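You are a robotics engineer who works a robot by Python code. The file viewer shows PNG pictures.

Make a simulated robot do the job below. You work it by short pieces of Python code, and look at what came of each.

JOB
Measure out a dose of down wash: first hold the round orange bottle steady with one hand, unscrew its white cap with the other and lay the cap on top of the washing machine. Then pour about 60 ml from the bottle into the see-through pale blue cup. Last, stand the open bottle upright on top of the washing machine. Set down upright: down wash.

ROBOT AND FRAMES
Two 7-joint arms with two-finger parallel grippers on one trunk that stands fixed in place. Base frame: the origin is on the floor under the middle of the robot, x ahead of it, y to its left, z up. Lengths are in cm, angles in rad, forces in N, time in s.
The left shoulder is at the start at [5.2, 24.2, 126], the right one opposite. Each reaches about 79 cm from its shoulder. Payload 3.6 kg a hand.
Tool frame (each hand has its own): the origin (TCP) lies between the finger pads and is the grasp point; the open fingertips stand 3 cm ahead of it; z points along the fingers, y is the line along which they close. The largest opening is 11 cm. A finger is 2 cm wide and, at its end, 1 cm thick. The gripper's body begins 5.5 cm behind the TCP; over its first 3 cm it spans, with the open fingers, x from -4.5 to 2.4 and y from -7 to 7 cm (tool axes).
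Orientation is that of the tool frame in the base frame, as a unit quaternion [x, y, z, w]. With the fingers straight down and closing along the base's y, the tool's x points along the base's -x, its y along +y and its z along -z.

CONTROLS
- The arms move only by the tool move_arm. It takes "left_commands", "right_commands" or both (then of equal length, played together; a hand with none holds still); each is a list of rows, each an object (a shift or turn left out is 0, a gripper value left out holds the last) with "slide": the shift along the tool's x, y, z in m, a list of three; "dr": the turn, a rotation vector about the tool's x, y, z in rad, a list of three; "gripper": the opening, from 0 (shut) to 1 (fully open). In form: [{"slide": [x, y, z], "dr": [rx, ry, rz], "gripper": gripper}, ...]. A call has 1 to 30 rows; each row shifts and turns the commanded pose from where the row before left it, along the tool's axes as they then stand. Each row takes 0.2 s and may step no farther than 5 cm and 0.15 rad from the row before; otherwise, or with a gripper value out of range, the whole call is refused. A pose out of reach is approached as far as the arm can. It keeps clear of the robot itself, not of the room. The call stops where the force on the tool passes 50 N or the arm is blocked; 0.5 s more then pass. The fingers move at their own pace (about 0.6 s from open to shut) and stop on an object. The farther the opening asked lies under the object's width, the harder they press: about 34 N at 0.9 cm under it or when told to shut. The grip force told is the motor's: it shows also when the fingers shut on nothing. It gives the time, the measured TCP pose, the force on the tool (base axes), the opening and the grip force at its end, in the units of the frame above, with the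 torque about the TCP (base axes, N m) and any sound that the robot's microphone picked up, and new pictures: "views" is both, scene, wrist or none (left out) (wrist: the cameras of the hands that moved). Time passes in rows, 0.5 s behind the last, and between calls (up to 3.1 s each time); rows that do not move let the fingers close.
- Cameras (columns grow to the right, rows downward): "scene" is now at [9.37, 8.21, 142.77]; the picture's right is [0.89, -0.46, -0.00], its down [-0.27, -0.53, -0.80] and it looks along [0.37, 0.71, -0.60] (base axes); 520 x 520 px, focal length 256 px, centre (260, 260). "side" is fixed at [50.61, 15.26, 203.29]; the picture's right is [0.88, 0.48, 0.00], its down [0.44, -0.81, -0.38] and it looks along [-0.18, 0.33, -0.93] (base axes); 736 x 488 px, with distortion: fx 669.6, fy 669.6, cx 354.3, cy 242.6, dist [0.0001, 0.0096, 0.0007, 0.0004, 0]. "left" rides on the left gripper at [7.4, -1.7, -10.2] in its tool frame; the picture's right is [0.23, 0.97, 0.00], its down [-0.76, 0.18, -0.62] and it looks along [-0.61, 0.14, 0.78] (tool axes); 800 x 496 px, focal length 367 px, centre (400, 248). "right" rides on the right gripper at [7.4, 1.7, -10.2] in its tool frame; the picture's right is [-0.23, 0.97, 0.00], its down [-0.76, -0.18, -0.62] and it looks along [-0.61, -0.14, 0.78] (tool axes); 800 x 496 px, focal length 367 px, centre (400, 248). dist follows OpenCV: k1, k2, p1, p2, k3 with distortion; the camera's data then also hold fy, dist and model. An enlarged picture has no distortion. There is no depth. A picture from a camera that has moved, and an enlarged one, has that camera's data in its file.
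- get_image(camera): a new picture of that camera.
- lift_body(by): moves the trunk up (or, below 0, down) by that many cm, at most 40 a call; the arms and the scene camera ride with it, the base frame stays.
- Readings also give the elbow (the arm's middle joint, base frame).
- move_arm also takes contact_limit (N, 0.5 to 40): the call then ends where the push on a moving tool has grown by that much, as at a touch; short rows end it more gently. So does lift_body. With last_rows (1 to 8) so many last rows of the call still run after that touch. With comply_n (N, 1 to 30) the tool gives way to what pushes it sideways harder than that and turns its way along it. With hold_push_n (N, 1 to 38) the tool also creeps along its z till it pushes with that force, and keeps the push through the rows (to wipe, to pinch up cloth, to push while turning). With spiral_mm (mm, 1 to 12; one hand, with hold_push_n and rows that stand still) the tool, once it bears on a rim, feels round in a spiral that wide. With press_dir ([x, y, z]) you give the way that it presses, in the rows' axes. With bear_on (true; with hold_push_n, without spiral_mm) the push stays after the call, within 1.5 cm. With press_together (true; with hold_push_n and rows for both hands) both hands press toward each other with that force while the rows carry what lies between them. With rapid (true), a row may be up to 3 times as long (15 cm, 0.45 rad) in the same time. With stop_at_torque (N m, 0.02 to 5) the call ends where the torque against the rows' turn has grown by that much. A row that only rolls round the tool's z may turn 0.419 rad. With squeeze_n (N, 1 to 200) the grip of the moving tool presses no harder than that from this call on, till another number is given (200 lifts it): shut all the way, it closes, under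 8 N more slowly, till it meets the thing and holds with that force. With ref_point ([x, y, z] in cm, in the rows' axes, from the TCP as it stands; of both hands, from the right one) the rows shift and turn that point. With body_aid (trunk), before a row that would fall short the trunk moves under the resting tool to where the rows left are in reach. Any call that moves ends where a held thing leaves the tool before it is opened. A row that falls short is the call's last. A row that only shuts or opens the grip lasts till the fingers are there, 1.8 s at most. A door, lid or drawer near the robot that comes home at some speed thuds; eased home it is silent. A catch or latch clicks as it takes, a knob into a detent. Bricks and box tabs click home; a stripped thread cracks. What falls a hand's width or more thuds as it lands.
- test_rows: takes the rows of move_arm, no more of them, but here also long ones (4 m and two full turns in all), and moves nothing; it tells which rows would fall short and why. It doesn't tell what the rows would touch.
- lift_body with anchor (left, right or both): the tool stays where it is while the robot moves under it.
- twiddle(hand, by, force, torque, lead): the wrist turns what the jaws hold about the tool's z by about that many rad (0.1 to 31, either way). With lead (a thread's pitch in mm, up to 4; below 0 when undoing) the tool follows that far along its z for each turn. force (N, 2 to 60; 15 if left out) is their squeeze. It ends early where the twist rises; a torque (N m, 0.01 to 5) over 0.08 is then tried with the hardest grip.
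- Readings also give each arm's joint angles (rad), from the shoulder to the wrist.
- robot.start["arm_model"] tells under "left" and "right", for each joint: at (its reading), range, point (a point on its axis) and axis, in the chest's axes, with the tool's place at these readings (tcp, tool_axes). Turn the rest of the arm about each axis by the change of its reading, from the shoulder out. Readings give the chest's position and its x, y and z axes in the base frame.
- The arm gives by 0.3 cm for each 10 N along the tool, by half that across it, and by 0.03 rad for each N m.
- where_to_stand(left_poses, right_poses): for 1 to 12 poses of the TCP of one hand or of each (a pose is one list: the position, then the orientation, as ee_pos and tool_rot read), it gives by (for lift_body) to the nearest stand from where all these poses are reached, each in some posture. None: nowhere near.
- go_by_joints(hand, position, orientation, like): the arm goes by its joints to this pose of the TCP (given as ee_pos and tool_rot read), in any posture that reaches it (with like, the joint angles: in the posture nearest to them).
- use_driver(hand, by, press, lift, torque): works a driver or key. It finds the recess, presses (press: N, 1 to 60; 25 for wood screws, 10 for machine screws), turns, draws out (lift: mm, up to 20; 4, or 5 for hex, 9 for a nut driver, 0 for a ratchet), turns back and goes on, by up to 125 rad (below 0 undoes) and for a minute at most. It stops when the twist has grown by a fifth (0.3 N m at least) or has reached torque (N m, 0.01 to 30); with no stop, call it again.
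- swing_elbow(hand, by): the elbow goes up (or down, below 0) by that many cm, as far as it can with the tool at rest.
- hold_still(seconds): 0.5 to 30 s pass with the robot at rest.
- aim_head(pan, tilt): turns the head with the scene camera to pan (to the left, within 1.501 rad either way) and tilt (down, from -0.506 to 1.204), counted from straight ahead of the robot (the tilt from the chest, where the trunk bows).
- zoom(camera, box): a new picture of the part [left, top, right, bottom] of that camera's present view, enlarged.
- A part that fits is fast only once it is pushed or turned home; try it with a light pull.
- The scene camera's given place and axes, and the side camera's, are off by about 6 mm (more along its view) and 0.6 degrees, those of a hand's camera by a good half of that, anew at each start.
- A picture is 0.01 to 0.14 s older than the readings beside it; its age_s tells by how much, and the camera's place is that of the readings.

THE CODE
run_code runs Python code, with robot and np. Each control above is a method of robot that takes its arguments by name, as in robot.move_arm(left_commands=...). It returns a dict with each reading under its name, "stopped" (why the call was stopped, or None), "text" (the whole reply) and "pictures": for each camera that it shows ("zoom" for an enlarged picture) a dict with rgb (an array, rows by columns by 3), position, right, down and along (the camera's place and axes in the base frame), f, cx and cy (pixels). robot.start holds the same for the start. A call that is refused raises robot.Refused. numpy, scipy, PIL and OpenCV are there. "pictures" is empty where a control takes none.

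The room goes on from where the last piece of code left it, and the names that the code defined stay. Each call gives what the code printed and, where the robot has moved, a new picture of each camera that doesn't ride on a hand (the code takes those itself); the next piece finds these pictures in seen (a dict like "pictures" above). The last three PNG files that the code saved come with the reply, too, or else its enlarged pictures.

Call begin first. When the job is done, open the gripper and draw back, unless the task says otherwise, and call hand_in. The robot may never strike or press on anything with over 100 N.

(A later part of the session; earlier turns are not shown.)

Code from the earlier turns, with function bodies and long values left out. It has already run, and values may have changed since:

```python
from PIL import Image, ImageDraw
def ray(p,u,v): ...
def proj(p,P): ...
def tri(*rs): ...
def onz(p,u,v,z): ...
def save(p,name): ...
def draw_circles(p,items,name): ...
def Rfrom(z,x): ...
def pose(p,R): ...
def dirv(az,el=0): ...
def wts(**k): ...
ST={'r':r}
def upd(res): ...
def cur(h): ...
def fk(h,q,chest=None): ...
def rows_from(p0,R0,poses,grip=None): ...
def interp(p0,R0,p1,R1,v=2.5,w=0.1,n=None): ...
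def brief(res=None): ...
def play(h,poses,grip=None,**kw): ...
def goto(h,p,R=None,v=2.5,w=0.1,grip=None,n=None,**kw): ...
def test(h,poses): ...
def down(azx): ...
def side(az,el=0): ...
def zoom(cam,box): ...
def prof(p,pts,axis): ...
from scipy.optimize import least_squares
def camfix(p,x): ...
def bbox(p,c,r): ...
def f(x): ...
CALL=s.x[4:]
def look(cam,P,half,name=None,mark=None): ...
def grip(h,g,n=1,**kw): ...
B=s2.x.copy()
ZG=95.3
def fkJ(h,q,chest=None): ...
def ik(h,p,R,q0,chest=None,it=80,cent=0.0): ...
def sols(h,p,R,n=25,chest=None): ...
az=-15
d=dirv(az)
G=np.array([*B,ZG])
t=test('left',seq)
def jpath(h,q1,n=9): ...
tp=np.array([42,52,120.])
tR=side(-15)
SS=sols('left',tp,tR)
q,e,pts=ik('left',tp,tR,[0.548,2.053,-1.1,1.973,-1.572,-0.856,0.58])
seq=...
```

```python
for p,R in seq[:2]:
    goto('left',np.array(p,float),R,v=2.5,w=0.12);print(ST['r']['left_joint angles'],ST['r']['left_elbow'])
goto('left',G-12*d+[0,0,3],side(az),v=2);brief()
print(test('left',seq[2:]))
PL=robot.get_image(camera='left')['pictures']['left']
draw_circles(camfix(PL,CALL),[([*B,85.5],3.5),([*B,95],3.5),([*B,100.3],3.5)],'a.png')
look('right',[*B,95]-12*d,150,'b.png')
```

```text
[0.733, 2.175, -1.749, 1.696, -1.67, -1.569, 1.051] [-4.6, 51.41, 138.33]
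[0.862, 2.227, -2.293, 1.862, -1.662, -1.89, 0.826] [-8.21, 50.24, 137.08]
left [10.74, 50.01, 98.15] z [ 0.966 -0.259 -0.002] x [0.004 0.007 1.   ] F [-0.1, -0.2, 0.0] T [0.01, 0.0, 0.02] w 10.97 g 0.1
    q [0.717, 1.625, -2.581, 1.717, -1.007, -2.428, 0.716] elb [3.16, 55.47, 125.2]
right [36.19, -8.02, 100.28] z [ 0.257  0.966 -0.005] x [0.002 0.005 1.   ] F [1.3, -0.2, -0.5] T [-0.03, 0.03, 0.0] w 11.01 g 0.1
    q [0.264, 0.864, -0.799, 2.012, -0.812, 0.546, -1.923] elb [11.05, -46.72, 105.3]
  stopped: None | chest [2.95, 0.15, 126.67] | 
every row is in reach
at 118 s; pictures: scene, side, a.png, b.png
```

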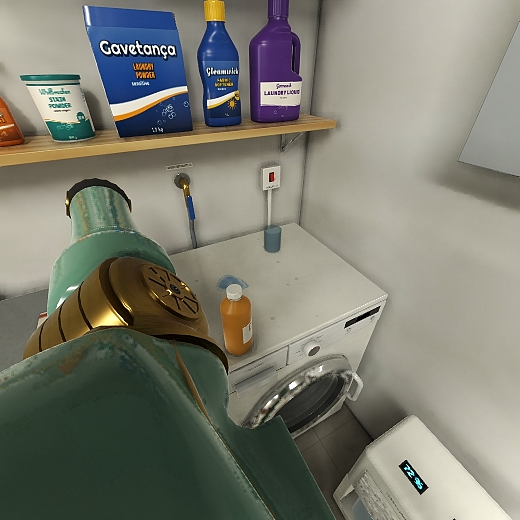

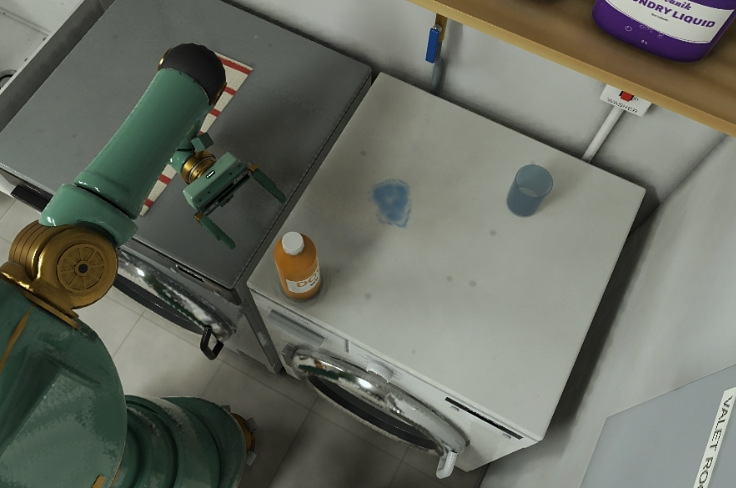

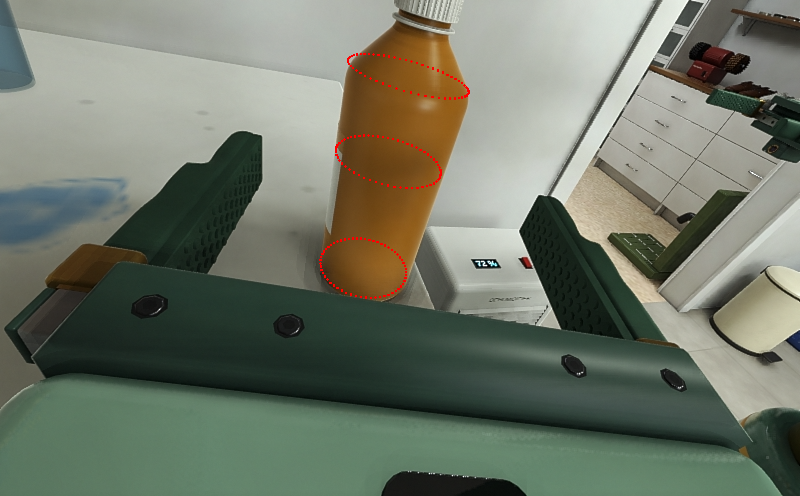

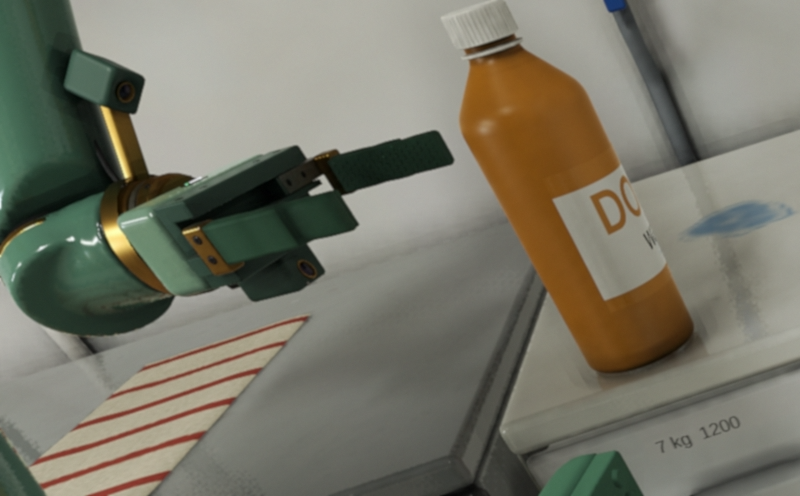

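```python
goto('left',G-7*d,side(az),v=1.5,contact_limit=5)
goto('left',G,side(az),v=1.5,contact_limit=4)
upd(robot.hold_still(seconds=15));F0=np.array(ST['r']['left_mean force']);print('empty',F0)
grip('left',0.72,2)
grip('left',0.0,4);brief()
p,R=cur('left');PICK=(p.copy(),R.copy())
goto('left',p+[0,0,1.0],R,v=0.4);brief()
Za=look('right',[*B,96],130,'a.png')
upd(robot.hold_still(seconds=25));brief()
Zb=look('right',[*B,96],130,'b.png')
```

```text
empty [0.   0.03 0.02]
left [22.38, 46.74, 95.08] z [ 0.966 -0.258  0.   ] x [0. 0. 1.] F [0.12, 0.34, 1.52] T [-0.04, 0.05, -0.02] w 7.06 g 34.2
    q [0.831, 1.581, -2.344, 1.81, -1.246, -1.861, 0.361] elb [4.95, 55.39, 124.16]
right [36.2, -8.02, 100.28] z [ 0.257  0.966 -0.005] x [0.002 0.005 1.   ] F [-0.08, 0.26, -0.12] T [-0.01, 0.02, 0.0] w 11.01 g 0.0
    q [0.264, 0.864, -0.799, 2.012, -0.81, 0.548, -1.923] elb [11.05, -46.72, 105.3]
  stopped: None | chest [2.96, 0.14, 126.67] | 
left [22.44, 46.57, 96.22] z [ 0.966 -0.257 -0.   ] x [-0.    -0.001  1.   ] F [-0.3, 0.4, -3.1] T [0.0, -0.04, 0.02] w 7.06 g 33.7
    q [0.836, 1.623, -2.325, 1.845, -1.288, -1.819, 0.342] elb [3.9, 55.36, 124.53]
right [36.21, -8.01, 100.29] z [ 0.255  0.967 -0.003] x [0.001 0.003 1.   ] F [-0.9, 0.1, -0.4] T [0.03, 0.03, -0.01] w 11.01 g 0.0
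    q [0.264, 0.864, -0.799, 2.012, -0.81, 0.548, -1.923] elb [11.05, -46.72, 105.3]
  stopped: None | chest [2.97, 0.16, 126.67] | 
left [22.44, 46.6, 96.2] z [ 0.965 -0.261  0.   ] x [0. 0. 1.] F [-0.02, 0.07, -3.13] T [0.01, -0.01, -0.02] w 7.06 g 33.7
    q [0.836, 1.621, -2.325, 1.843, -1.288, -1.82, 0.344] elb [4.04, 55.65, 124.58]
right [36.22, -8.0, 100.28] z [ 0.258  0.966 -0.004] x [0.001 0.004 1.   ] F [-0.01, -0.02, -0.01] T [-0.01, 0.01, 0.03] w 11.01 g 0.1
    q [0.264, 0.864, -0.799, 2.012, -0.812, 0.548, -1.923] elb [11.05, -46.72, 105.3]
  stopped: None | chest [2.98, 0.17, 126.67] |
at 167 s; pictures: scene, side, a.png, b.png
```

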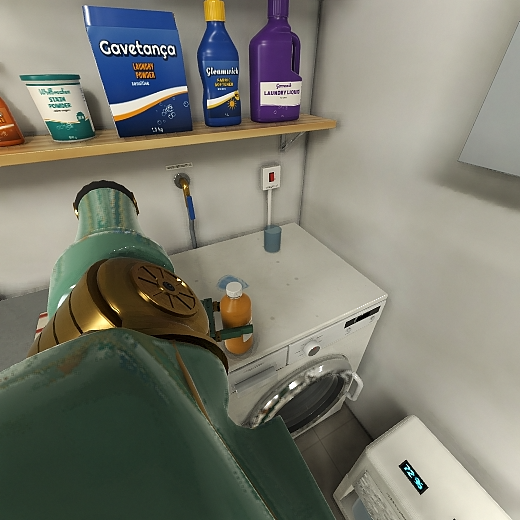

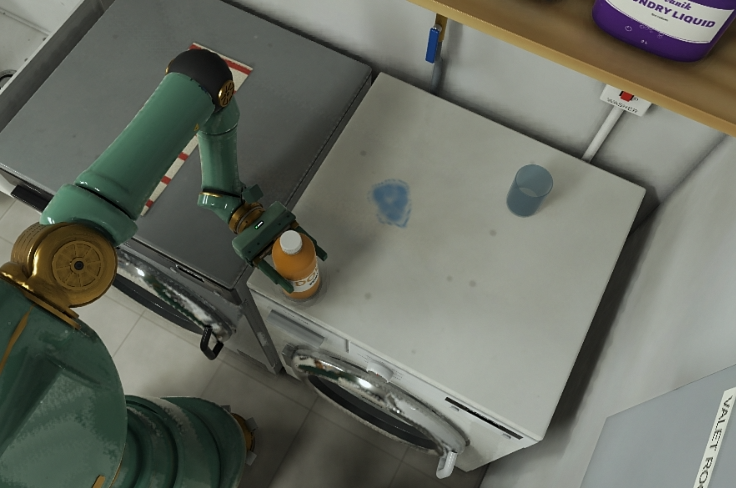

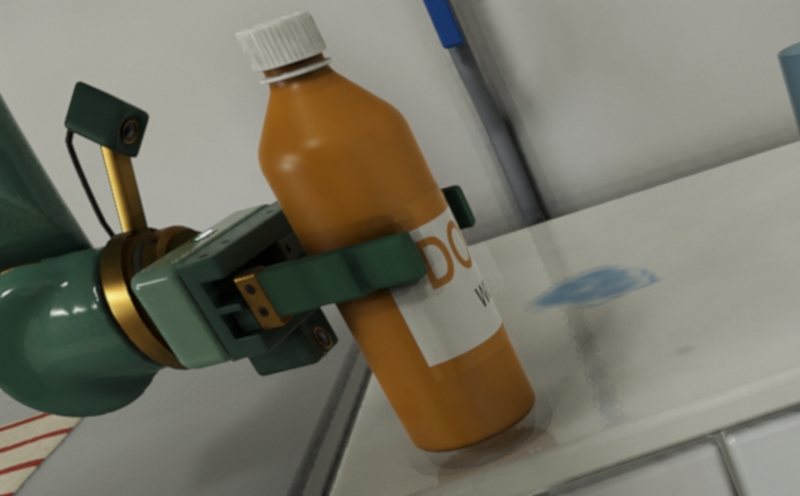

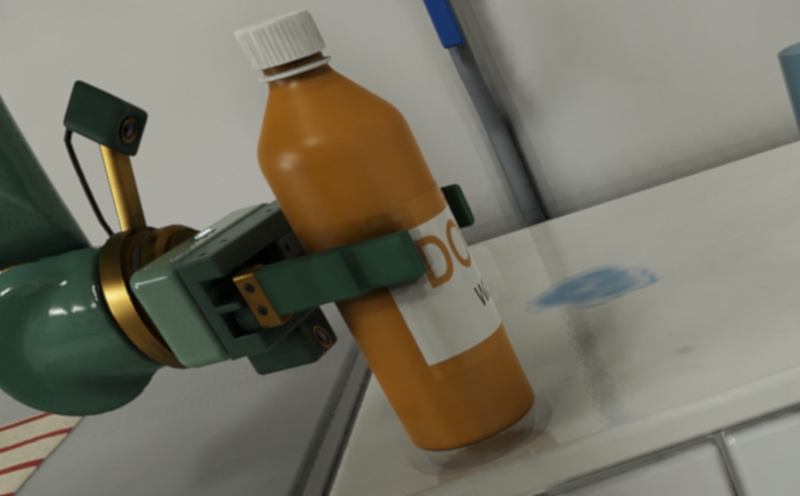

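```python
H=np.array([40,12.])
goto('right',np.array([40,-6,98.5]),side(90),v=2)
seq=[(G+[0,0,8],side(az)),([38,30,104],side(-30)),([*H,104],side(-50))]
t=test('left',seq);print(t)
if t.startswith('every'):
    for p,R in seq:
        res=goto('left',np.array(p,float),R,v=1.8,w=0.07);print(ST['r']['left_joint angles'],ST['r']['left_elbow'],ST['r']['left_width'])
        if res['stopped']:break
brief()
upd(robot.aim_head(pan=0.25,tilt=0.85))
print(test('right',[([*H,98.3],side(90))]))
PR=robot.get_image(camera='right')['pictures']['right']
draw_circles(PR,[([*H,94.3],3.53),([*H,104],3.53),([*H,109.2],3.53)],'a.png')
```

```text
every row is in reach
[0.698, 1.881, -2.072, 2.04, -1.463, -1.63, 0.34] [-0.48, 54.73, 132.1] 7.06
[0.792, 1.531, -1.66, 2.21, -1.424, -0.925, -0.218] [7.59, 55.29, 123.71] 7.06
[0.925, 1.115, -1.628, 2.217, -1.274, -0.574, -0.658] [17.22, 50.89, 115.65] 7.06
left [39.99, 12.09, 104.12] z [ 0.645 -0.764 -0.005] x [ 0.003 -0.004  1.   ] F [-0.4, 0.1, -3.1] T [0.03, 0.02, 0.02] w 7.06 g 33.8
    q [0.925, 1.115, -1.628, 2.217, -1.274, -0.574, -0.658] elb [17.22, 50.89, 115.65]
right [40.0, -6.09, 98.5] z [0.    1.    0.002] x [ 0.006 -0.002  1.   ] F [-0.4, 0.0, -0.5] T [0.02, 0.02, -0.02] w 11.01 g 0.1
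    q [0.536, 0.705, -0.932, 1.663, -0.913, 0.977, -2.023] elb [17.57, -42.31, 104.72]
  stopped: None | chest [3.06, 0.05, 126.76] | 
every row is in reach
at 180 s; pictures: scene, side, a.png
```

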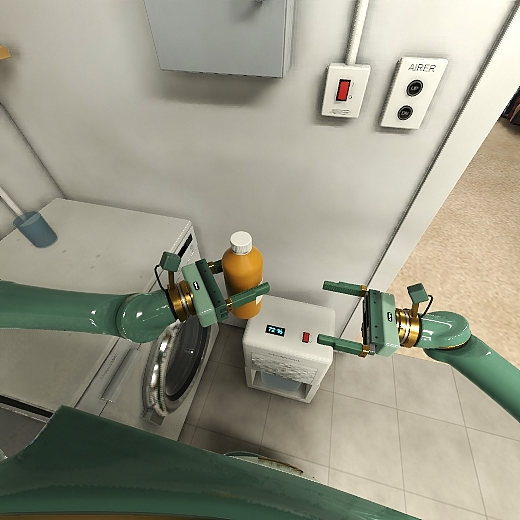

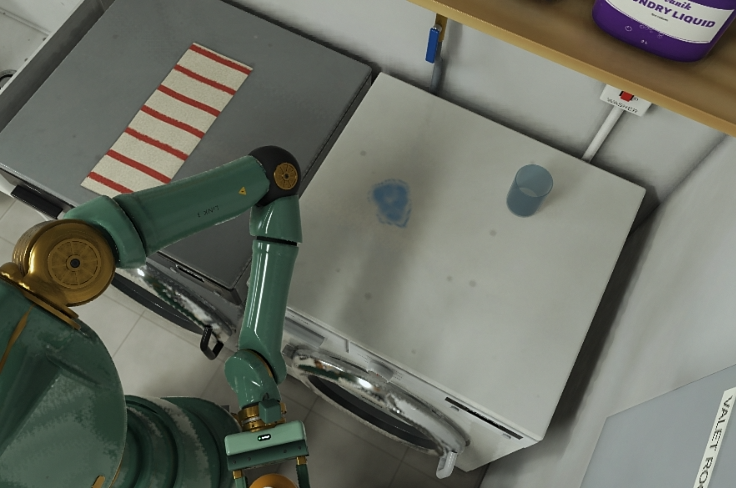

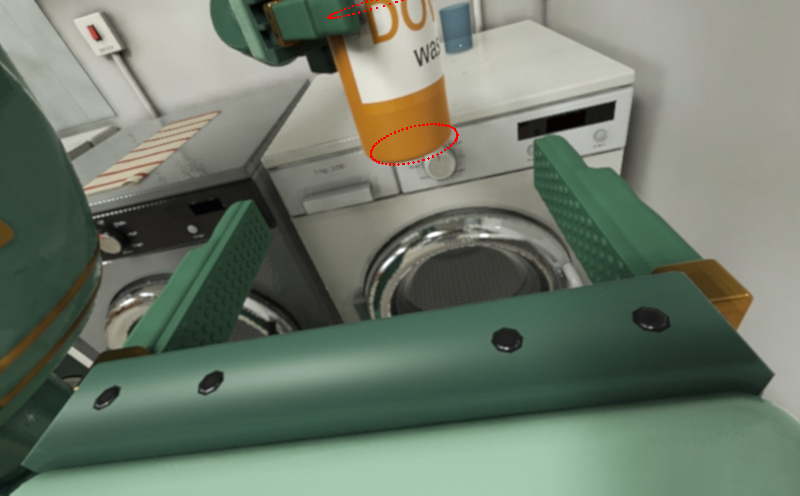

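```python
goto('right',np.array([*H,98.3])+[0,-7,0],side(90),v=2)
goto('right',np.array([*H,98.3]),side(90),v=1.2,contact_limit=3);brief()
PR=robot.get_image(camera='right')['pictures']['right']
p,R=cur('right')
im=Image.fromarray(PR['rgb']);dd=ImageDraw.Draw(im)
for sx in (-1,1):
    for sy in (-1,1):
        a=proj(PR,p+R@[sx*1.0,sy*5.5,3]);dd.ellipse([a[0]-2,a[1]-2,a[0]+2,a[1]+2],fill=(255,255,0))
PR2=dict(PR);PR2['rgb']=np.array(im)
draw_circles(PR2,[([*H,94.6],3.53),([*H,98.3],3.53),([*H,104],3.53)],'a.png')
look('scene',[*H,103],70,'b.png')
```

```text
left [39.99, 12.1, 104.12] z [ 0.645 -0.765 -0.004] x [ 0.001 -0.004  1.   ] F [-0.7, -0.1, -2.4] T [-0.01, 0.02, 0.0] w 7.06 g 33.5
    q [0.942, 1.127, -1.628, 2.241, -1.241, -0.571, -0.686] elb [17.08, 51.1, 115.26]
right [40.01, 12.03, 98.35] z [-0.009  1.    -0.005] x [-0.003  0.005  1.   ] F [-0.7, 0.3, -1.0] T [-0.02, 0.02, -0.02] w 11.01 g 0.1
    q [0.681, 0.288, -1.122, 1.515, -1.077, 0.658, -1.763] elb [23.31, -30.74, 101.04]
  stopped: None | chest [3.39, -0.04, 126.13] |
at 185 s; pictures: scene, side, a.png, b.png
```

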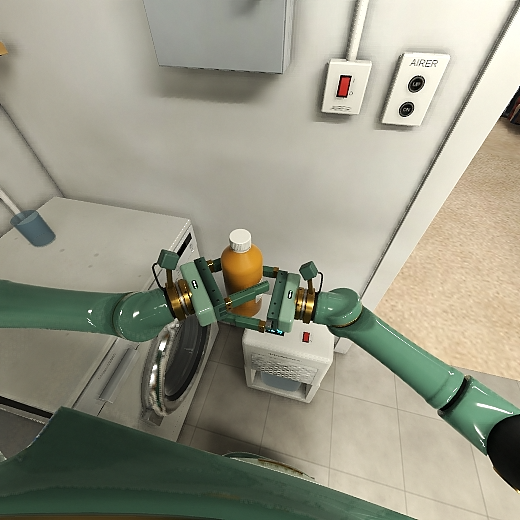

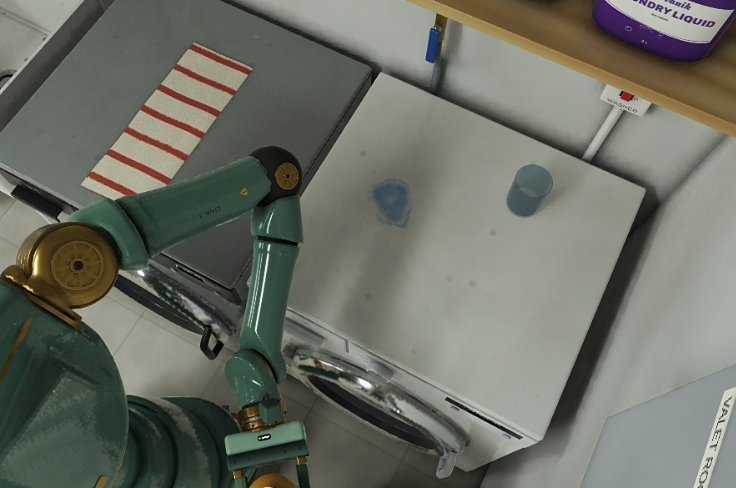

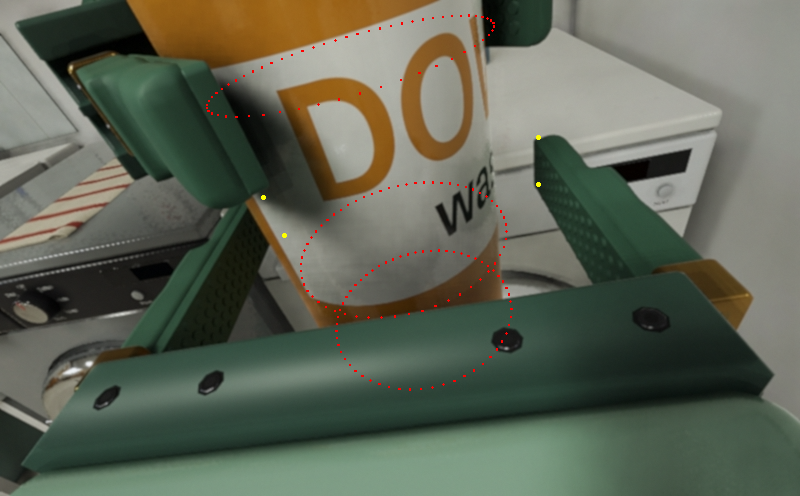

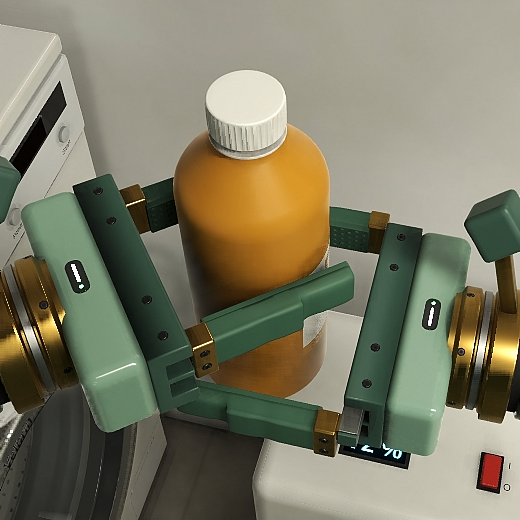

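```python
p,R=cur('right');goto('right',np.array([H[0]-0.15,H[1],98.3]),side(90),v=0.5)
grip('right',0.72,3)
grip('right',0.0,5,squeeze_n=10);brief()
grip('right',0.0,5,squeeze_n=200)
upd(robot.hold_still(seconds=2));brief()
look('scene',[*H,103],70,'b.png')
```

```text
left [39.94, 12.06, 104.12] z [ 0.645 -0.764 -0.006] x [ 0.006 -0.003  1.   ] F [-2.27, -0.46, -2.33] T [-0.06, 0.13, -0.06] w 7.06 g 34.0
    q [0.942, 1.129, -1.628, 2.244, -1.237, -0.569, -0.686] elb [16.87, 51.14, 115.29]
right [39.91, 11.97, 98.47] z [ 0.001  1.    -0.007] x [0.001 0.007 1.   ] F [1.93, 0.52, -0.27] T [-0.01, -0.01, 0.05] w 7.11 g 10.4
    q [0.677, 0.291, -1.127, 1.532, -1.082, 0.634, -1.74] elb [23.22, -30.83, 101.25]
  stopped: None | chest [3.39, -0.04, 126.13] | 
left [39.97, 12.05, 104.11] z [ 0.647 -0.762 -0.005] x [ 0.005 -0.002  1.   ] F [-2.29, -1.15, -2.25] T [-0.13, 0.1, -0.48] w 7.06 g 33.5
    q [0.941, 1.127, -1.628, 2.244, -1.234, -0.574, -0.691] elb [16.87, 51.14, 115.29]
right [39.92, 12.01, 98.46] z [ 0.007  1.    -0.003] x [0.003 0.003 1.   ] F [2.27, 1.13, 0.1] T [0.1, 0.01, 0.49] w 7.07 g 32.9
    q [0.675, 0.29, -1.126, 1.532, -1.08, 0.632, -1.74] elb [23.39, -30.57, 101.07]
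  stopped: None | chest [3.39, -0.04, 126.13] |
at 192 s; pictures: scene, side, b.png
```

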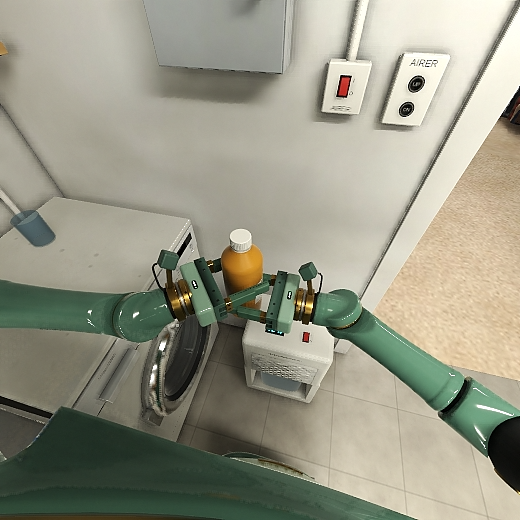

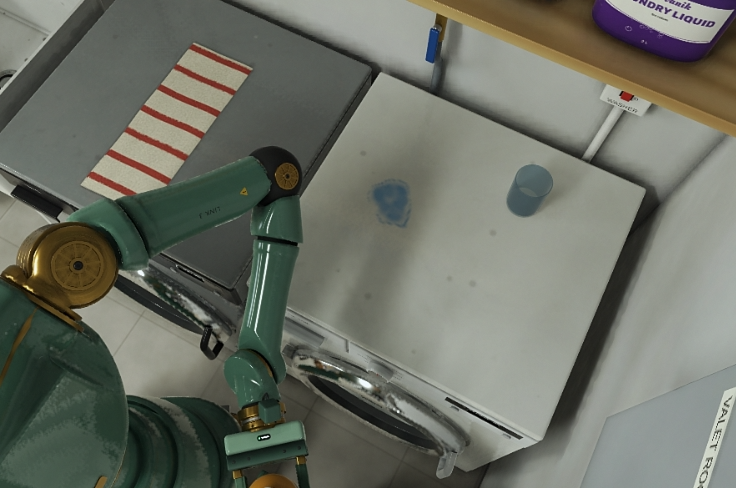

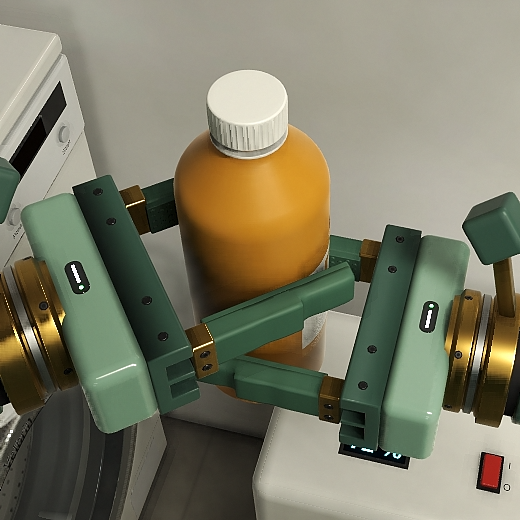

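```python
grip('left',0.72,3)
Za=look('scene',[*H,103],70,'a.png')
upd(robot.hold_still(seconds=10));brief()
Zb=look('scene',[*H,103],70,'b.png')
```

```text
left [40.09, 12.06, 104.08] z [ 0.641 -0.767 -0.007] x [ 0.006 -0.004  1.   ] F [-0.06, -0.04, 0.01] T [0.01, 0.01, -0.01] w 7.99 g 0.0
    q [0.944, 1.129, -1.627, 2.239, -1.258, -0.562, -0.668] elb [16.87, 51.14, 115.29]
right [39.75, 12.08, 98.42] z [ 0.004  1.    -0.002] x [0.002 0.002 1.   ] F [-0.08, -0.04, 0.02] T [0.01, -0.01, 0.01] w 7.07 g 32.7
    q [0.672, 0.29, -1.124, 1.531, -1.08, 0.637, -1.747] elb [23.38, -30.5, 101.1]
  stopped: None | chest [3.39, -0.04, 126.13] |
at 203 s; pictures: scene, side, a.png, b.png
```

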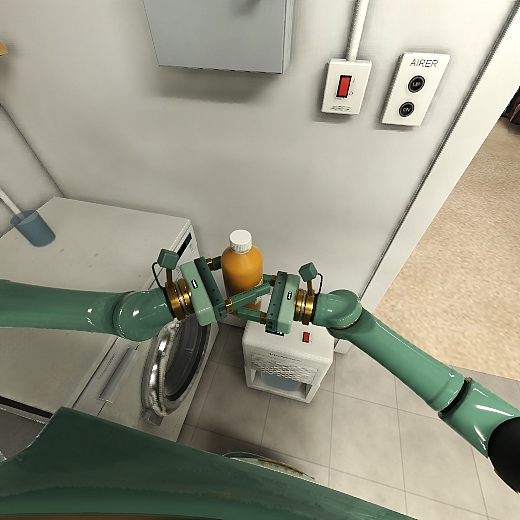

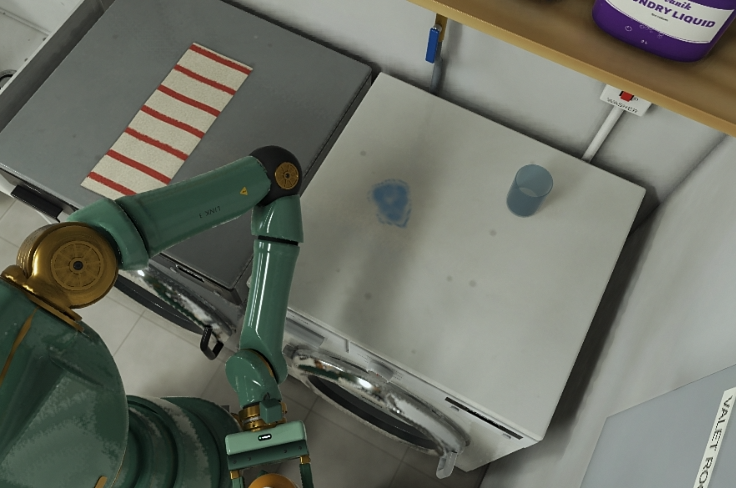

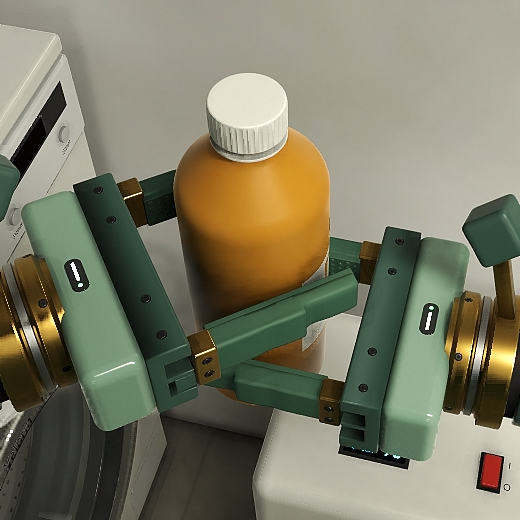

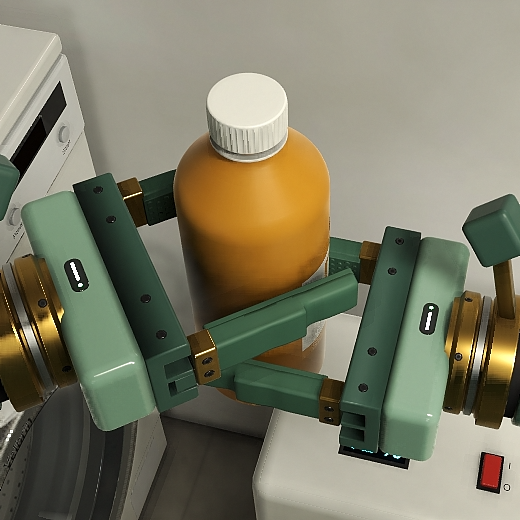

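```python
print(ST['r']['text'])
grip('left',1.0,3);brief()
upd(robot.hold_still(seconds=5));brief()
look('scene',[*H,103],70,'b.png')
save(robot.get_image(camera='left')['pictures']['left'],'a.png')
```

```text
clock: 202.7
left_ee_pos: [40.09, 12.06, 104.08]
left_tool_rot: [0.643, -0.3, 0.638, 0.299]
left_ft_force: [0.5, -0.5, -0.3]
left_mean force: [-0.06, -0.04, 0.01]
left_torque: [0.01, 0.01, -0.01]
left_width: 7.99
left_grip_force: 0.0
left_joint angles: [0.944, 1.129, -1.627, 2.239, -1.258, -0.562, -0.668]
left_elbow: [16.87, 51.14, 115.29]
right_ee_pos: [39.75, 12.08, 98.42]
right_tool_rot: [0.502, 0.499, 0.5, -0.499]
right_ft_force: [-0.8, 0.0, 0.1]
right_mean force: [-0.08, -0.04, 0.02]
right_torque: [0.01, -0.01, 0.01]
right_width: 7.07
right_grip_force: 32.7
right_joint angles: [0.672, 0.29, -1.124, 1.531, -1.08, 0.637, -1.747]
right_elbow: [23.38, -30.5, 101.1]
trunk travel left (down, up): [-37.5, 38.8]
chest position: [3.39, -0.04, 126.13]
chest axes: [[0.996, 0.0, -0.0897], [0.0, 1.0, -0.0002], [0.0897, 0.0002, 0.996]]
head pan, tilt: [0.251, 0.848]
left [40.11, 12.07, 104.06] z [ 0.641 -0.767 -0.001] x [-0.003 -0.003  1.   ] F [-0.05, 0.04, -0.04] T [-0.04, 0.03, 0.02] w 10.96 g 0.0
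    q [0.942, 1.127, -1.627, 2.236, -1.267, -0.565, -0.665] elb [16.87, 51.14, 115.29]
right [39.75, 12.08, 98.42] z [-0.     1.    -0.002] x [0.002 0.002 1.   ] F [0.05, -0.07, -0.14] T [-0.05, 0.01, -0.06] w 7.07 g 33.5
    q [0.672, 0.29, -1.124, 1.531, -1.08, 0.637, -1.747] elb [23.38, -30.5, 101.1]
  stopped: None | chest [3.39, -0.04, 126.13] | 
left [40.11, 12.07, 104.06] z [ 0.64  -0.768 -0.001] x [-0.004 -0.005  1.   ] F [0.01, 0.03, 0.08] T [0.0, 0.01, -0.01] w 10.96 g 0.1
    q [0.942, 1.127, -1.627, 2.236, -1.267, -0.565, -0.665] elb [16.87, 51.14, 115.29]
right [39.75, 12.08, 98.42] z [ 0.004  1.    -0.002] x [0.002 0.002 1.   ] F [0.07, 0.06, -0.12] T [-0.02, -0.01, 0.01] w 7.07 g 33.2
    q [0.672, 0.29, -1.124, 1.531, -1.08, 0.637, -1.747] elb [23.38, -30.5, 101.1]
  stopped: None | chest [3.39, -0.04, 126.13] |
at 209 s; pictures: scene, side, b.png, a.png
```

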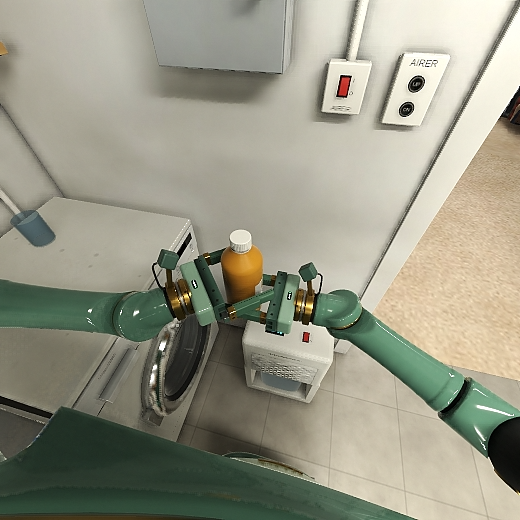

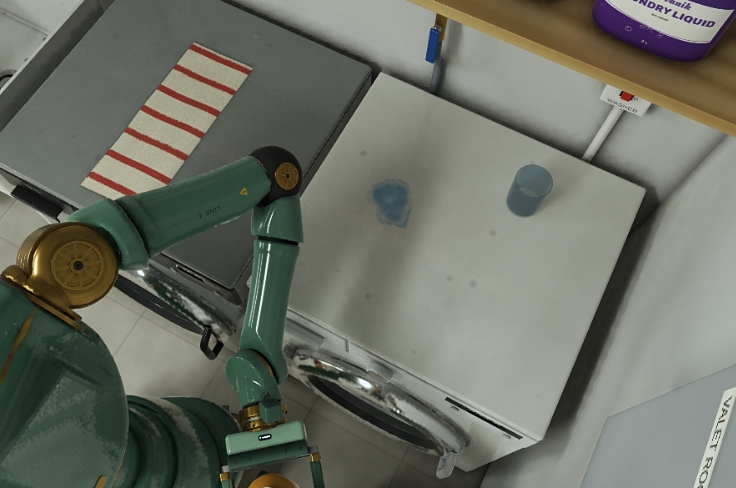

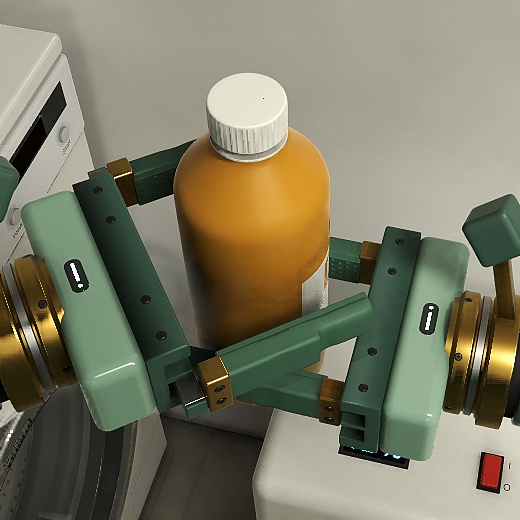

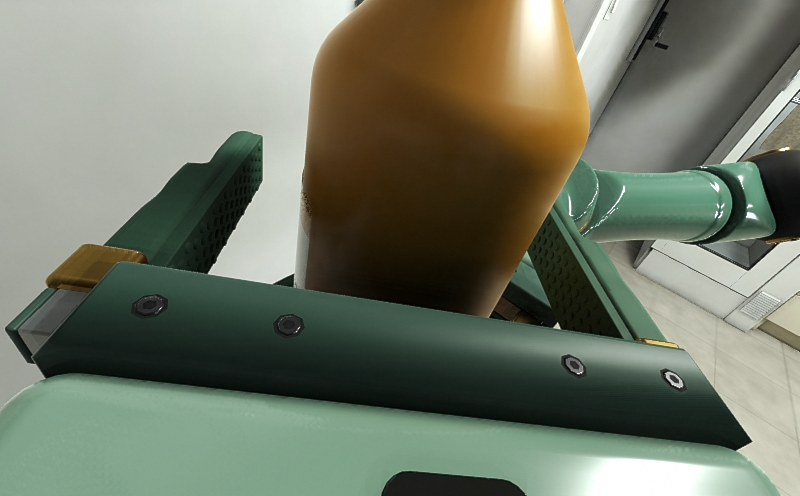

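```python
dl=dirv(-50)
goto('left',np.array([*H,104])-11*dl,side(-50),v=1.5,contact_limit=4);brief()
seq=[(np.array([*H,120])-9*dl,side(-50,-30)),(np.array([*H,124])-3*dl,side(-50,-65)),([*H,123],down(-50)),([*H,115.5],down(-50)),([*H,115.5],down(20)),([*H,115.5],down(-50)),([*H,115.5],down(-120)),([*H,123],down(-50)),([38,50,110],down(0)),([38,55,88],down(0))]
print(test('left',seq))
```

```text
left [32.89, 20.24, 104.0] z [ 0.643 -0.766 -0.005] x [ 0.005 -0.002  1.   ] F [0.1, 0.1, 0.5] T [0.0, 0.03, -0.02] w 10.96 g 0.0
    q [0.838, 1.475, -1.709, 2.342, -1.763, -0.707, -0.192] elb [9.11, 55.15, 121.59]
right [39.74, 12.09, 98.42] z [ 0.002  1.    -0.002] x [0.    0.002 1.   ] F [-0.2, 1.1, 0.0] T [0.0, -0.02, 0.02] w 7.07 g 33.1
    q [0.672, 0.29, -1.124, 1.531, -1.08, 0.637, -1.747] elb [23.38, -30.5, 101.1]
  stopped: None | chest [3.38, -0.04, 126.13] | 
left hand would fall short: row 1, 2, 3, 4, 5, 6, 7 (row 1: joint 4 at its end (1 is at the shoulder); short by 12.0 cm and 0.384 rad; another posture of the arm reaches the last pose; with body_aid the robot looks for a place from which the rows are in reach)
at 214 s; pictures: scene, side
```

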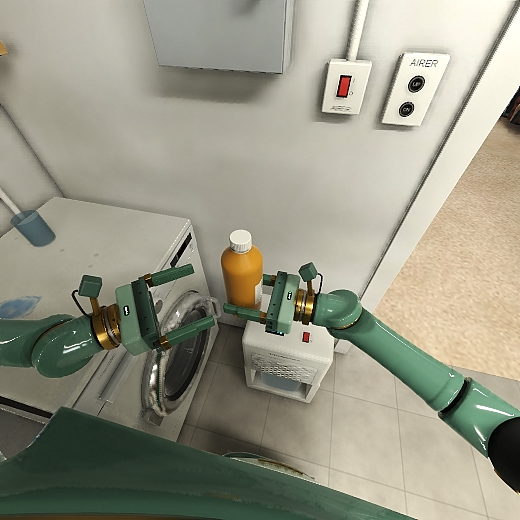

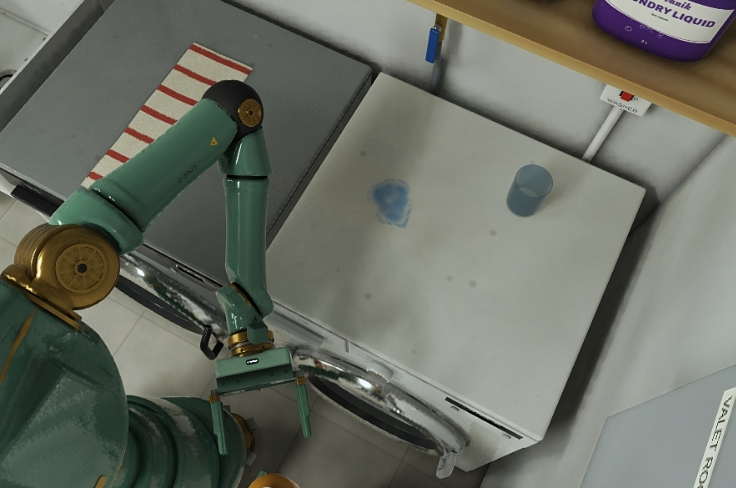

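```python
for azm in (-50,-20,10):
  for zc in (115.5,109):
    seq=[([38,30,106],side(-35)),([47,33,109],side(azm,-30)),([46,32,113],side(azm,-65)),([43,30,zc+6],down(azm)),([*H,zc+6],down(azm)),([*H,zc],down(azm)),([*H,zc],down(azm+80)),([*H,zc],down(azm)),([*H,zc],down(azm-80)),([*H,zc+6],down(azm)),([38,50,110],down(azm+40)),([38,55,88],down(azm+40))]
    print(azm,zc,test('left',seq))
for q,pts in sols('left',[*H,109],down(0)): print('  ',q,'elb',pts[3],'wr',pts[5])
for q,pts in sols('left',[38,55,88],down(60)): print('  ',q,'elb',pts[3],'wr',pts[5])
```

```text
-50 115.5 left hand would fall short: row 3, 4, 5, 6, 7, 8, 9, 10, 11, 12 (row 3: joint 2, 5 at its end (1 is at the shoulder); short by 0.8 cm and 0.105 rad; another posture of the arm reaches the last pose; with body_aid the robot looks for a place from which the rows are in reach)
-50 109 left hand would fall short: row 3, 4, 5, 6, 7, 8, 9, 10, 11, 12 (row 3: joint 2, 5 at its end (1 is at the shoulder); short by 0.8 cm and 0.105 rad; another posture of the arm reaches the last pose; with body_aid the robot looks for a place from which the rows are in reach)
-20 115.5 every row is in reach
-20 109 every row is in reach
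10 115.5 every row is in reach
10 109 every row is in reach
   [ 1.886  0.608 -1.765  2.024 -1.959  1.722  0.861] elb [ 31.987  39.582 131.538] wr [ 40.005  11.999 127.998]
   [ 1.732  0.622 -1.587  2.025  2.249 -1.908 -1.125] elb [ 32.305  39.906 127.889] wr [ 40.001  12.007 127.998]
   [ 0.839  1.366 -1.21   1.449 -2.044  1.308  0.759] elb [ 12.209  54.099 120.094] wr [ 38.003  55.004 106.998]
   [ 1.558  0.109  2.095  1.449 -1.182 -1.236  2.933] elb [ 35.747  30.004 121.419] wr [ 37.998  54.996 106.998]
   [ 0.392  1.28  -0.61   1.449  1.75  -1.49  -1.613] elb [ 10.744  53.518 116.64 ] wr [ 37.993  55.002 106.998]
   [-1.107  2.471 -0.314  1.449 -2.842 -0.485 -2.86 ] elb [ 28.56   44.194 132.136] wr [ 37.996  54.997 106.998]
   [-1.111  1.965  0.324  1.449  2.15  -0.833 -1.862] elb [ 18.281  52.556 128.05 ] wr [ 37.993  55.    106.999]
   [ 1.284  0.007  1.754  1.449  1.445  1.625 -0.968] elb [ 34.115  27.202 114.039] wr [ 37.995  55.005 106.998]
   [-1.054  2.068  0.145  1.449 -1.209  0.712  0.797] elb [ 20.386  51.329 129.666] wr [ 38.003  55.004 106.999]
at 214 s; pictures: scene, side
```

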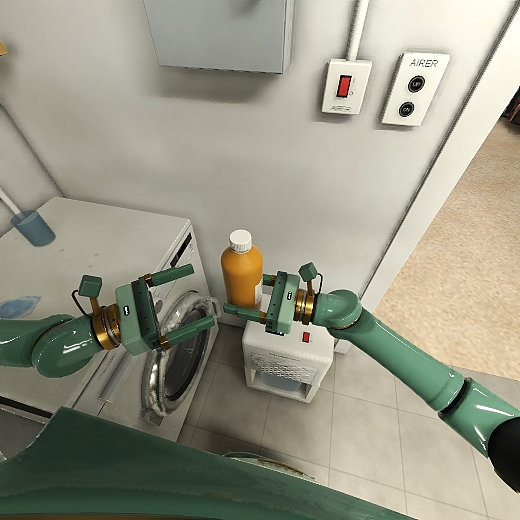

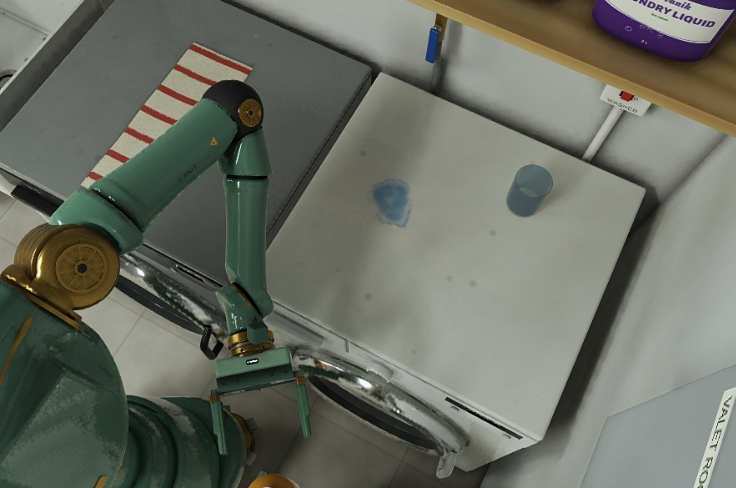

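```python
azm=10
seq=[([38,30,106],side(-35)),([47,33,109],side(azm,-30)),([46,32,113],side(azm,-65)),([43,30,121.5],down(azm))]
for p,R in seq:
    res=goto('left',np.array(p,float),R,v=2.5,w=0.1);print(ST['r']['left_joint angles'],ST['r']['left_elbow'])
    if res['stopped']:break
brief()
print(test('left',[([*H,121.5],down(azm)),([*H,115.5],down(azm)),([*H,115.5],down(azm+80)),([*H,115.5],down(azm)),([*H,115.5],down(azm-80))]))
```

```text
[0.857, 1.621, -1.625, 2.248, -1.599, -0.806, -0.07] [5.92, 55.44, 124.91]
[1.197, 1.333, -1.379, 2.4, 0.686, -1.475, -1.232] [14.57, 53.84, 121.96]
[1.532, 1.178, -1.274, 2.145, 1.843, -1.895, -1.428] [19.78, 51.85, 124.88]
[1.932, 1.025, -1.449, 1.852, 2.698, -2.367, -1.208] [23.32, 49.34, 131.39]
left [43.0, 30.24, 121.48] z [ 0.008 -0.003 -1.   ] x [0.985 0.173 0.008] F [-0.3, -0.4, 1.9] T [-0.01, 0.0, -0.02] w 10.96 g 0.0
    q [1.932, 1.025, -1.449, 1.852, 2.698, -2.367, -1.208] elb [23.32, 49.34, 131.39]
right [39.75, 12.09, 98.41] z [ 0.004  1.    -0.002] x [0.002 0.002 1.   ] F [0.1, 0.4, 1.0] T [0.01, 0.03, 0.04] w 7.07 g 33.3
    q [0.67, 0.29, -1.124, 1.527, -1.079, 0.639, -1.751] elb [22.89, -30.7, 101.19]
  stopped: None | chest [3.21, -0.0, 126.23] | 
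every row is in reach
at 223 s; pictures: scene, side
```

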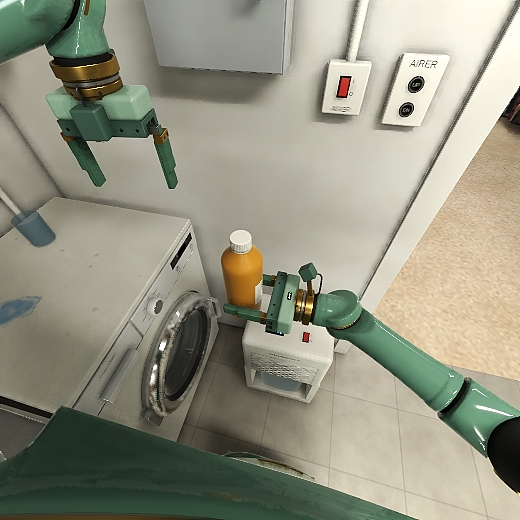

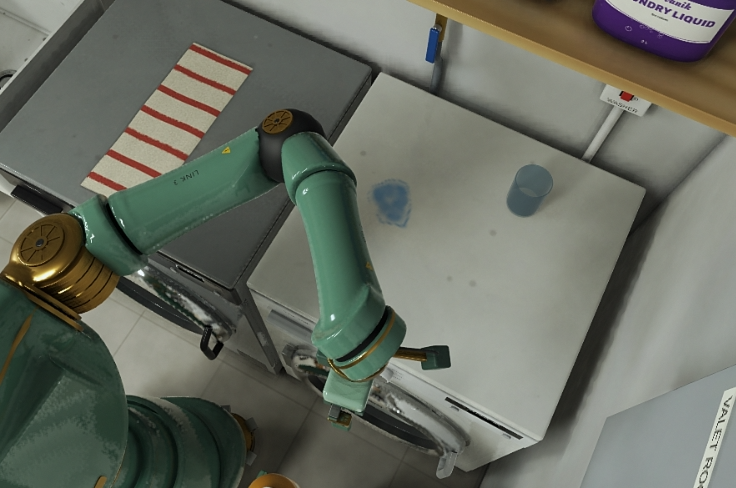

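```python
goto('right',np.array([*H,93.4]),side(90),v=1)
goto('left',np.array([*H,116.]),down(10),v=2,grip=0.55)
upd(robot.hold_still(seconds=0.6));brief()
CZ=109.0
Z1=look('left',[*H,CZ],80);Z1=camfix(Z1,CALL);draw_circles(Z1,[([*H,CZ],1.67)],'a.png')
goto('left',np.array([*H,116.]),down(100),w=0.13)
upd(robot.hold_still(seconds=0.6));brief()
Z2=look('left',[*H,CZ],80);Z2=camfix(Z2,CALL);draw_circles(Z2,[([*H,CZ],1.67)],'b.png')
Z3=look('scene',[*H,CZ-4],60);draw_circles(Z3,[([*H,CZ],1.67)],'c.png')
```

```text
left [40.12, 11.95, 116.02] z [ 0.    -0.004 -1.   ] x [ 0.984  0.177 -0.   ] F [0.14, -0.09, -0.34] T [-0.03, 0.03, 0.04] w 5.99 g 0.0
    q [1.843, 0.604, -1.487, 1.97, 2.489, -2.073, -0.876] elb [31.87, 39.61, 131.4]
right [39.93, 12.03, 93.3] z [ 0.001  1.    -0.001] x [-0.005  0.001  1.   ] F [-0.07, -0.36, -0.05] T [-0.03, 0.0, 0.02] w 7.07 g 33.1
    q [0.597, 0.22, -1.073, 1.342, -1.052, 0.771, -1.99] elb [21.43, -28.56, 99.59]
  stopped: None | chest [3.21, -0.02, 126.23] | 
left [40.02, 12.01, 116.06] z [-0.007  0.001 -1.   ] x [-0.17   0.985  0.002] F [0.36, 0.18, -0.2] T [0.0, 0.02, 0.02] w 5.99 g 0.2
    q [2.142, 0.581, -1.838, 1.97, 2.477, -1.723, 0.436] elb [29.9, 38.83, 138.34]
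right [39.93, 12.03, 93.3] z [ 0.001  1.    -0.001] x [-0.005  0.001  1.   ] F [0.11, 0.18, 0.21] T [0.0, 0.01, 0.0] w 7.07 g 33.7
    q [0.597, 0.22, -1.073, 1.342, -1.052, 0.773, -1.99] elb [21.43, -28.56, 99.59]
  stopped: None | chest [3.21, -0.02, 126.23] |
at 234 s; pictures: scene, side, a.png, b.png, c.png
```

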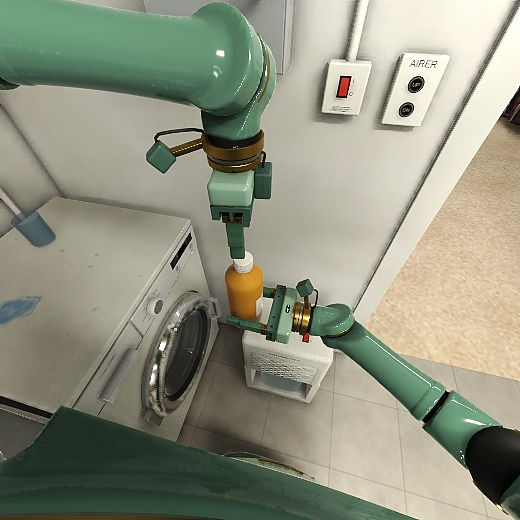

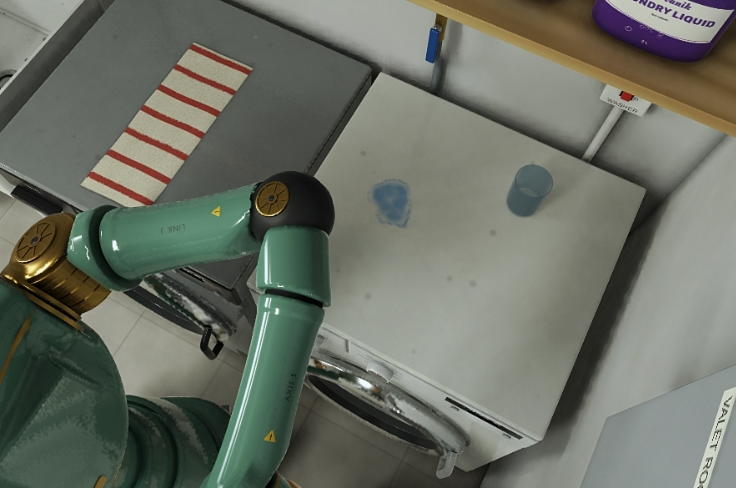

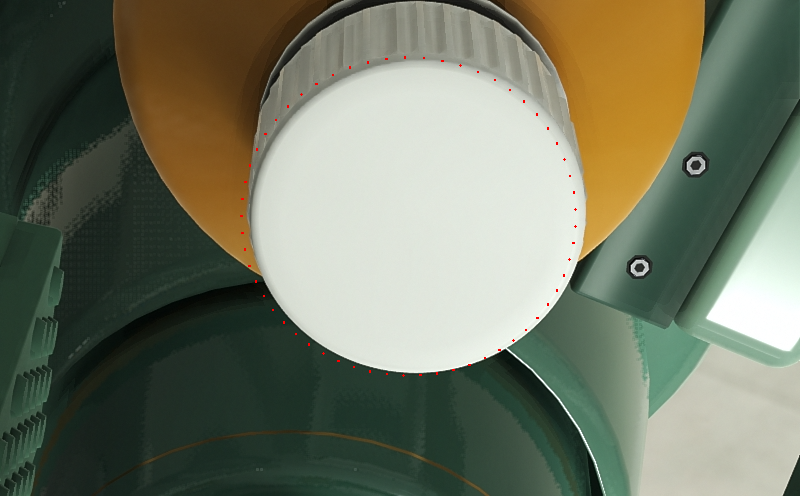

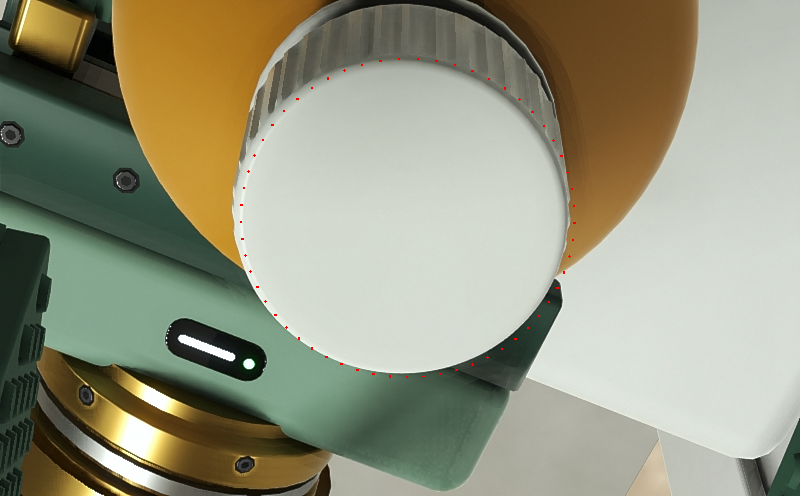

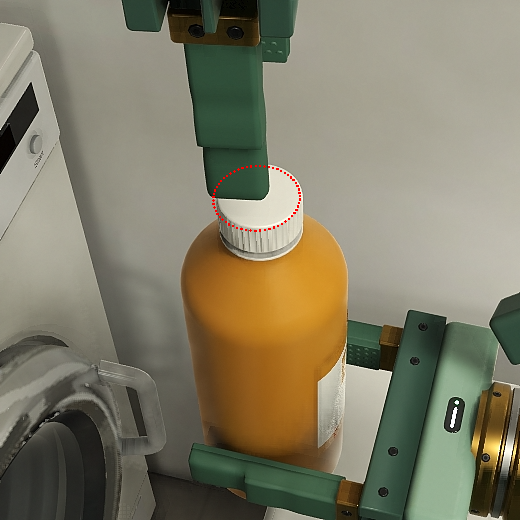

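```python
s3=least_squares(lambda x:np.concatenate([bbox(Z1,x,1.684)-[250,58,585,373],bbox(Z2,x,1.684)-[235,58,570,374]]),[*H,CZ]);print(s3.x,s3.fun)
C=s3.x.copy()
goto('left',np.array([C[0],C[1],114.]),down(10),w=0.13,grip=0.5)
goto('left',np.array([C[0],C[1],C[2]+1.55]),down(10),v=1,contact_limit=3);brief()
look('scene',C,35,'a.png')
grip('left',0.35,2)
grip('left',0.0,5);brief()
look('scene',C,35,'b.png')
```

```text
[ 39.972  11.903 108.798] [-0.459 -2.395 -1.937  0.18   0.154  0.427 -2.462  2.119]
left [40.06, 11.67, 110.41] z [-0.     0.004 -1.   ] x [0.985 0.175 0.   ] F [-0.1, 0.2, -0.2] T [-0.01, -0.01, -0.03] w 5.51 g 0.1
    q [1.716, 0.607, -1.525, 2.009, 2.3, -1.988, -0.906] elb [31.93, 39.81, 127.73]
right [39.93, 12.03, 93.3] z [ 0.003  1.    -0.001] x [-0.005  0.001  1.   ] F [1.1, -0.3, 0.4] T [0.01, 0.03, 0.01] w 7.07 g 33.8
    q [0.597, 0.22, -1.073, 1.342, -1.052, 0.773, -1.99] elb [21.43, -28.56, 99.59]
  stopped: None | chest [3.21, -0.02, 126.23] | 
left [40.15, 11.67, 110.34] z [ 0.004  0.004 -1.   ] x [0.985 0.175 0.004] F [-0.33, 0.18, -0.15] T [0.04, 0.08, 0.07] w 3.25 g 34.0
    q [1.717, 0.606, -1.527, 2.012, 2.295, -1.988, -0.901] elb [32.39, 39.75, 128.06]
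right [39.94, 12.04, 93.31] z [ 0.004  1.    -0.002] x [-0.006  0.002  1.   ] F [0.43, 0.06, 0.06] T [0.0, 0.0, -0.07] w 7.07 g 33.4
    q [0.597, 0.22, -1.073, 1.344, -1.052, 0.77, -1.988] elb [21.43, -28.56, 99.59]
  stopped: None | chest [3.21, -0.02, 126.23] |
at 242 s; pictures: scene, side, a.png, b.png
```

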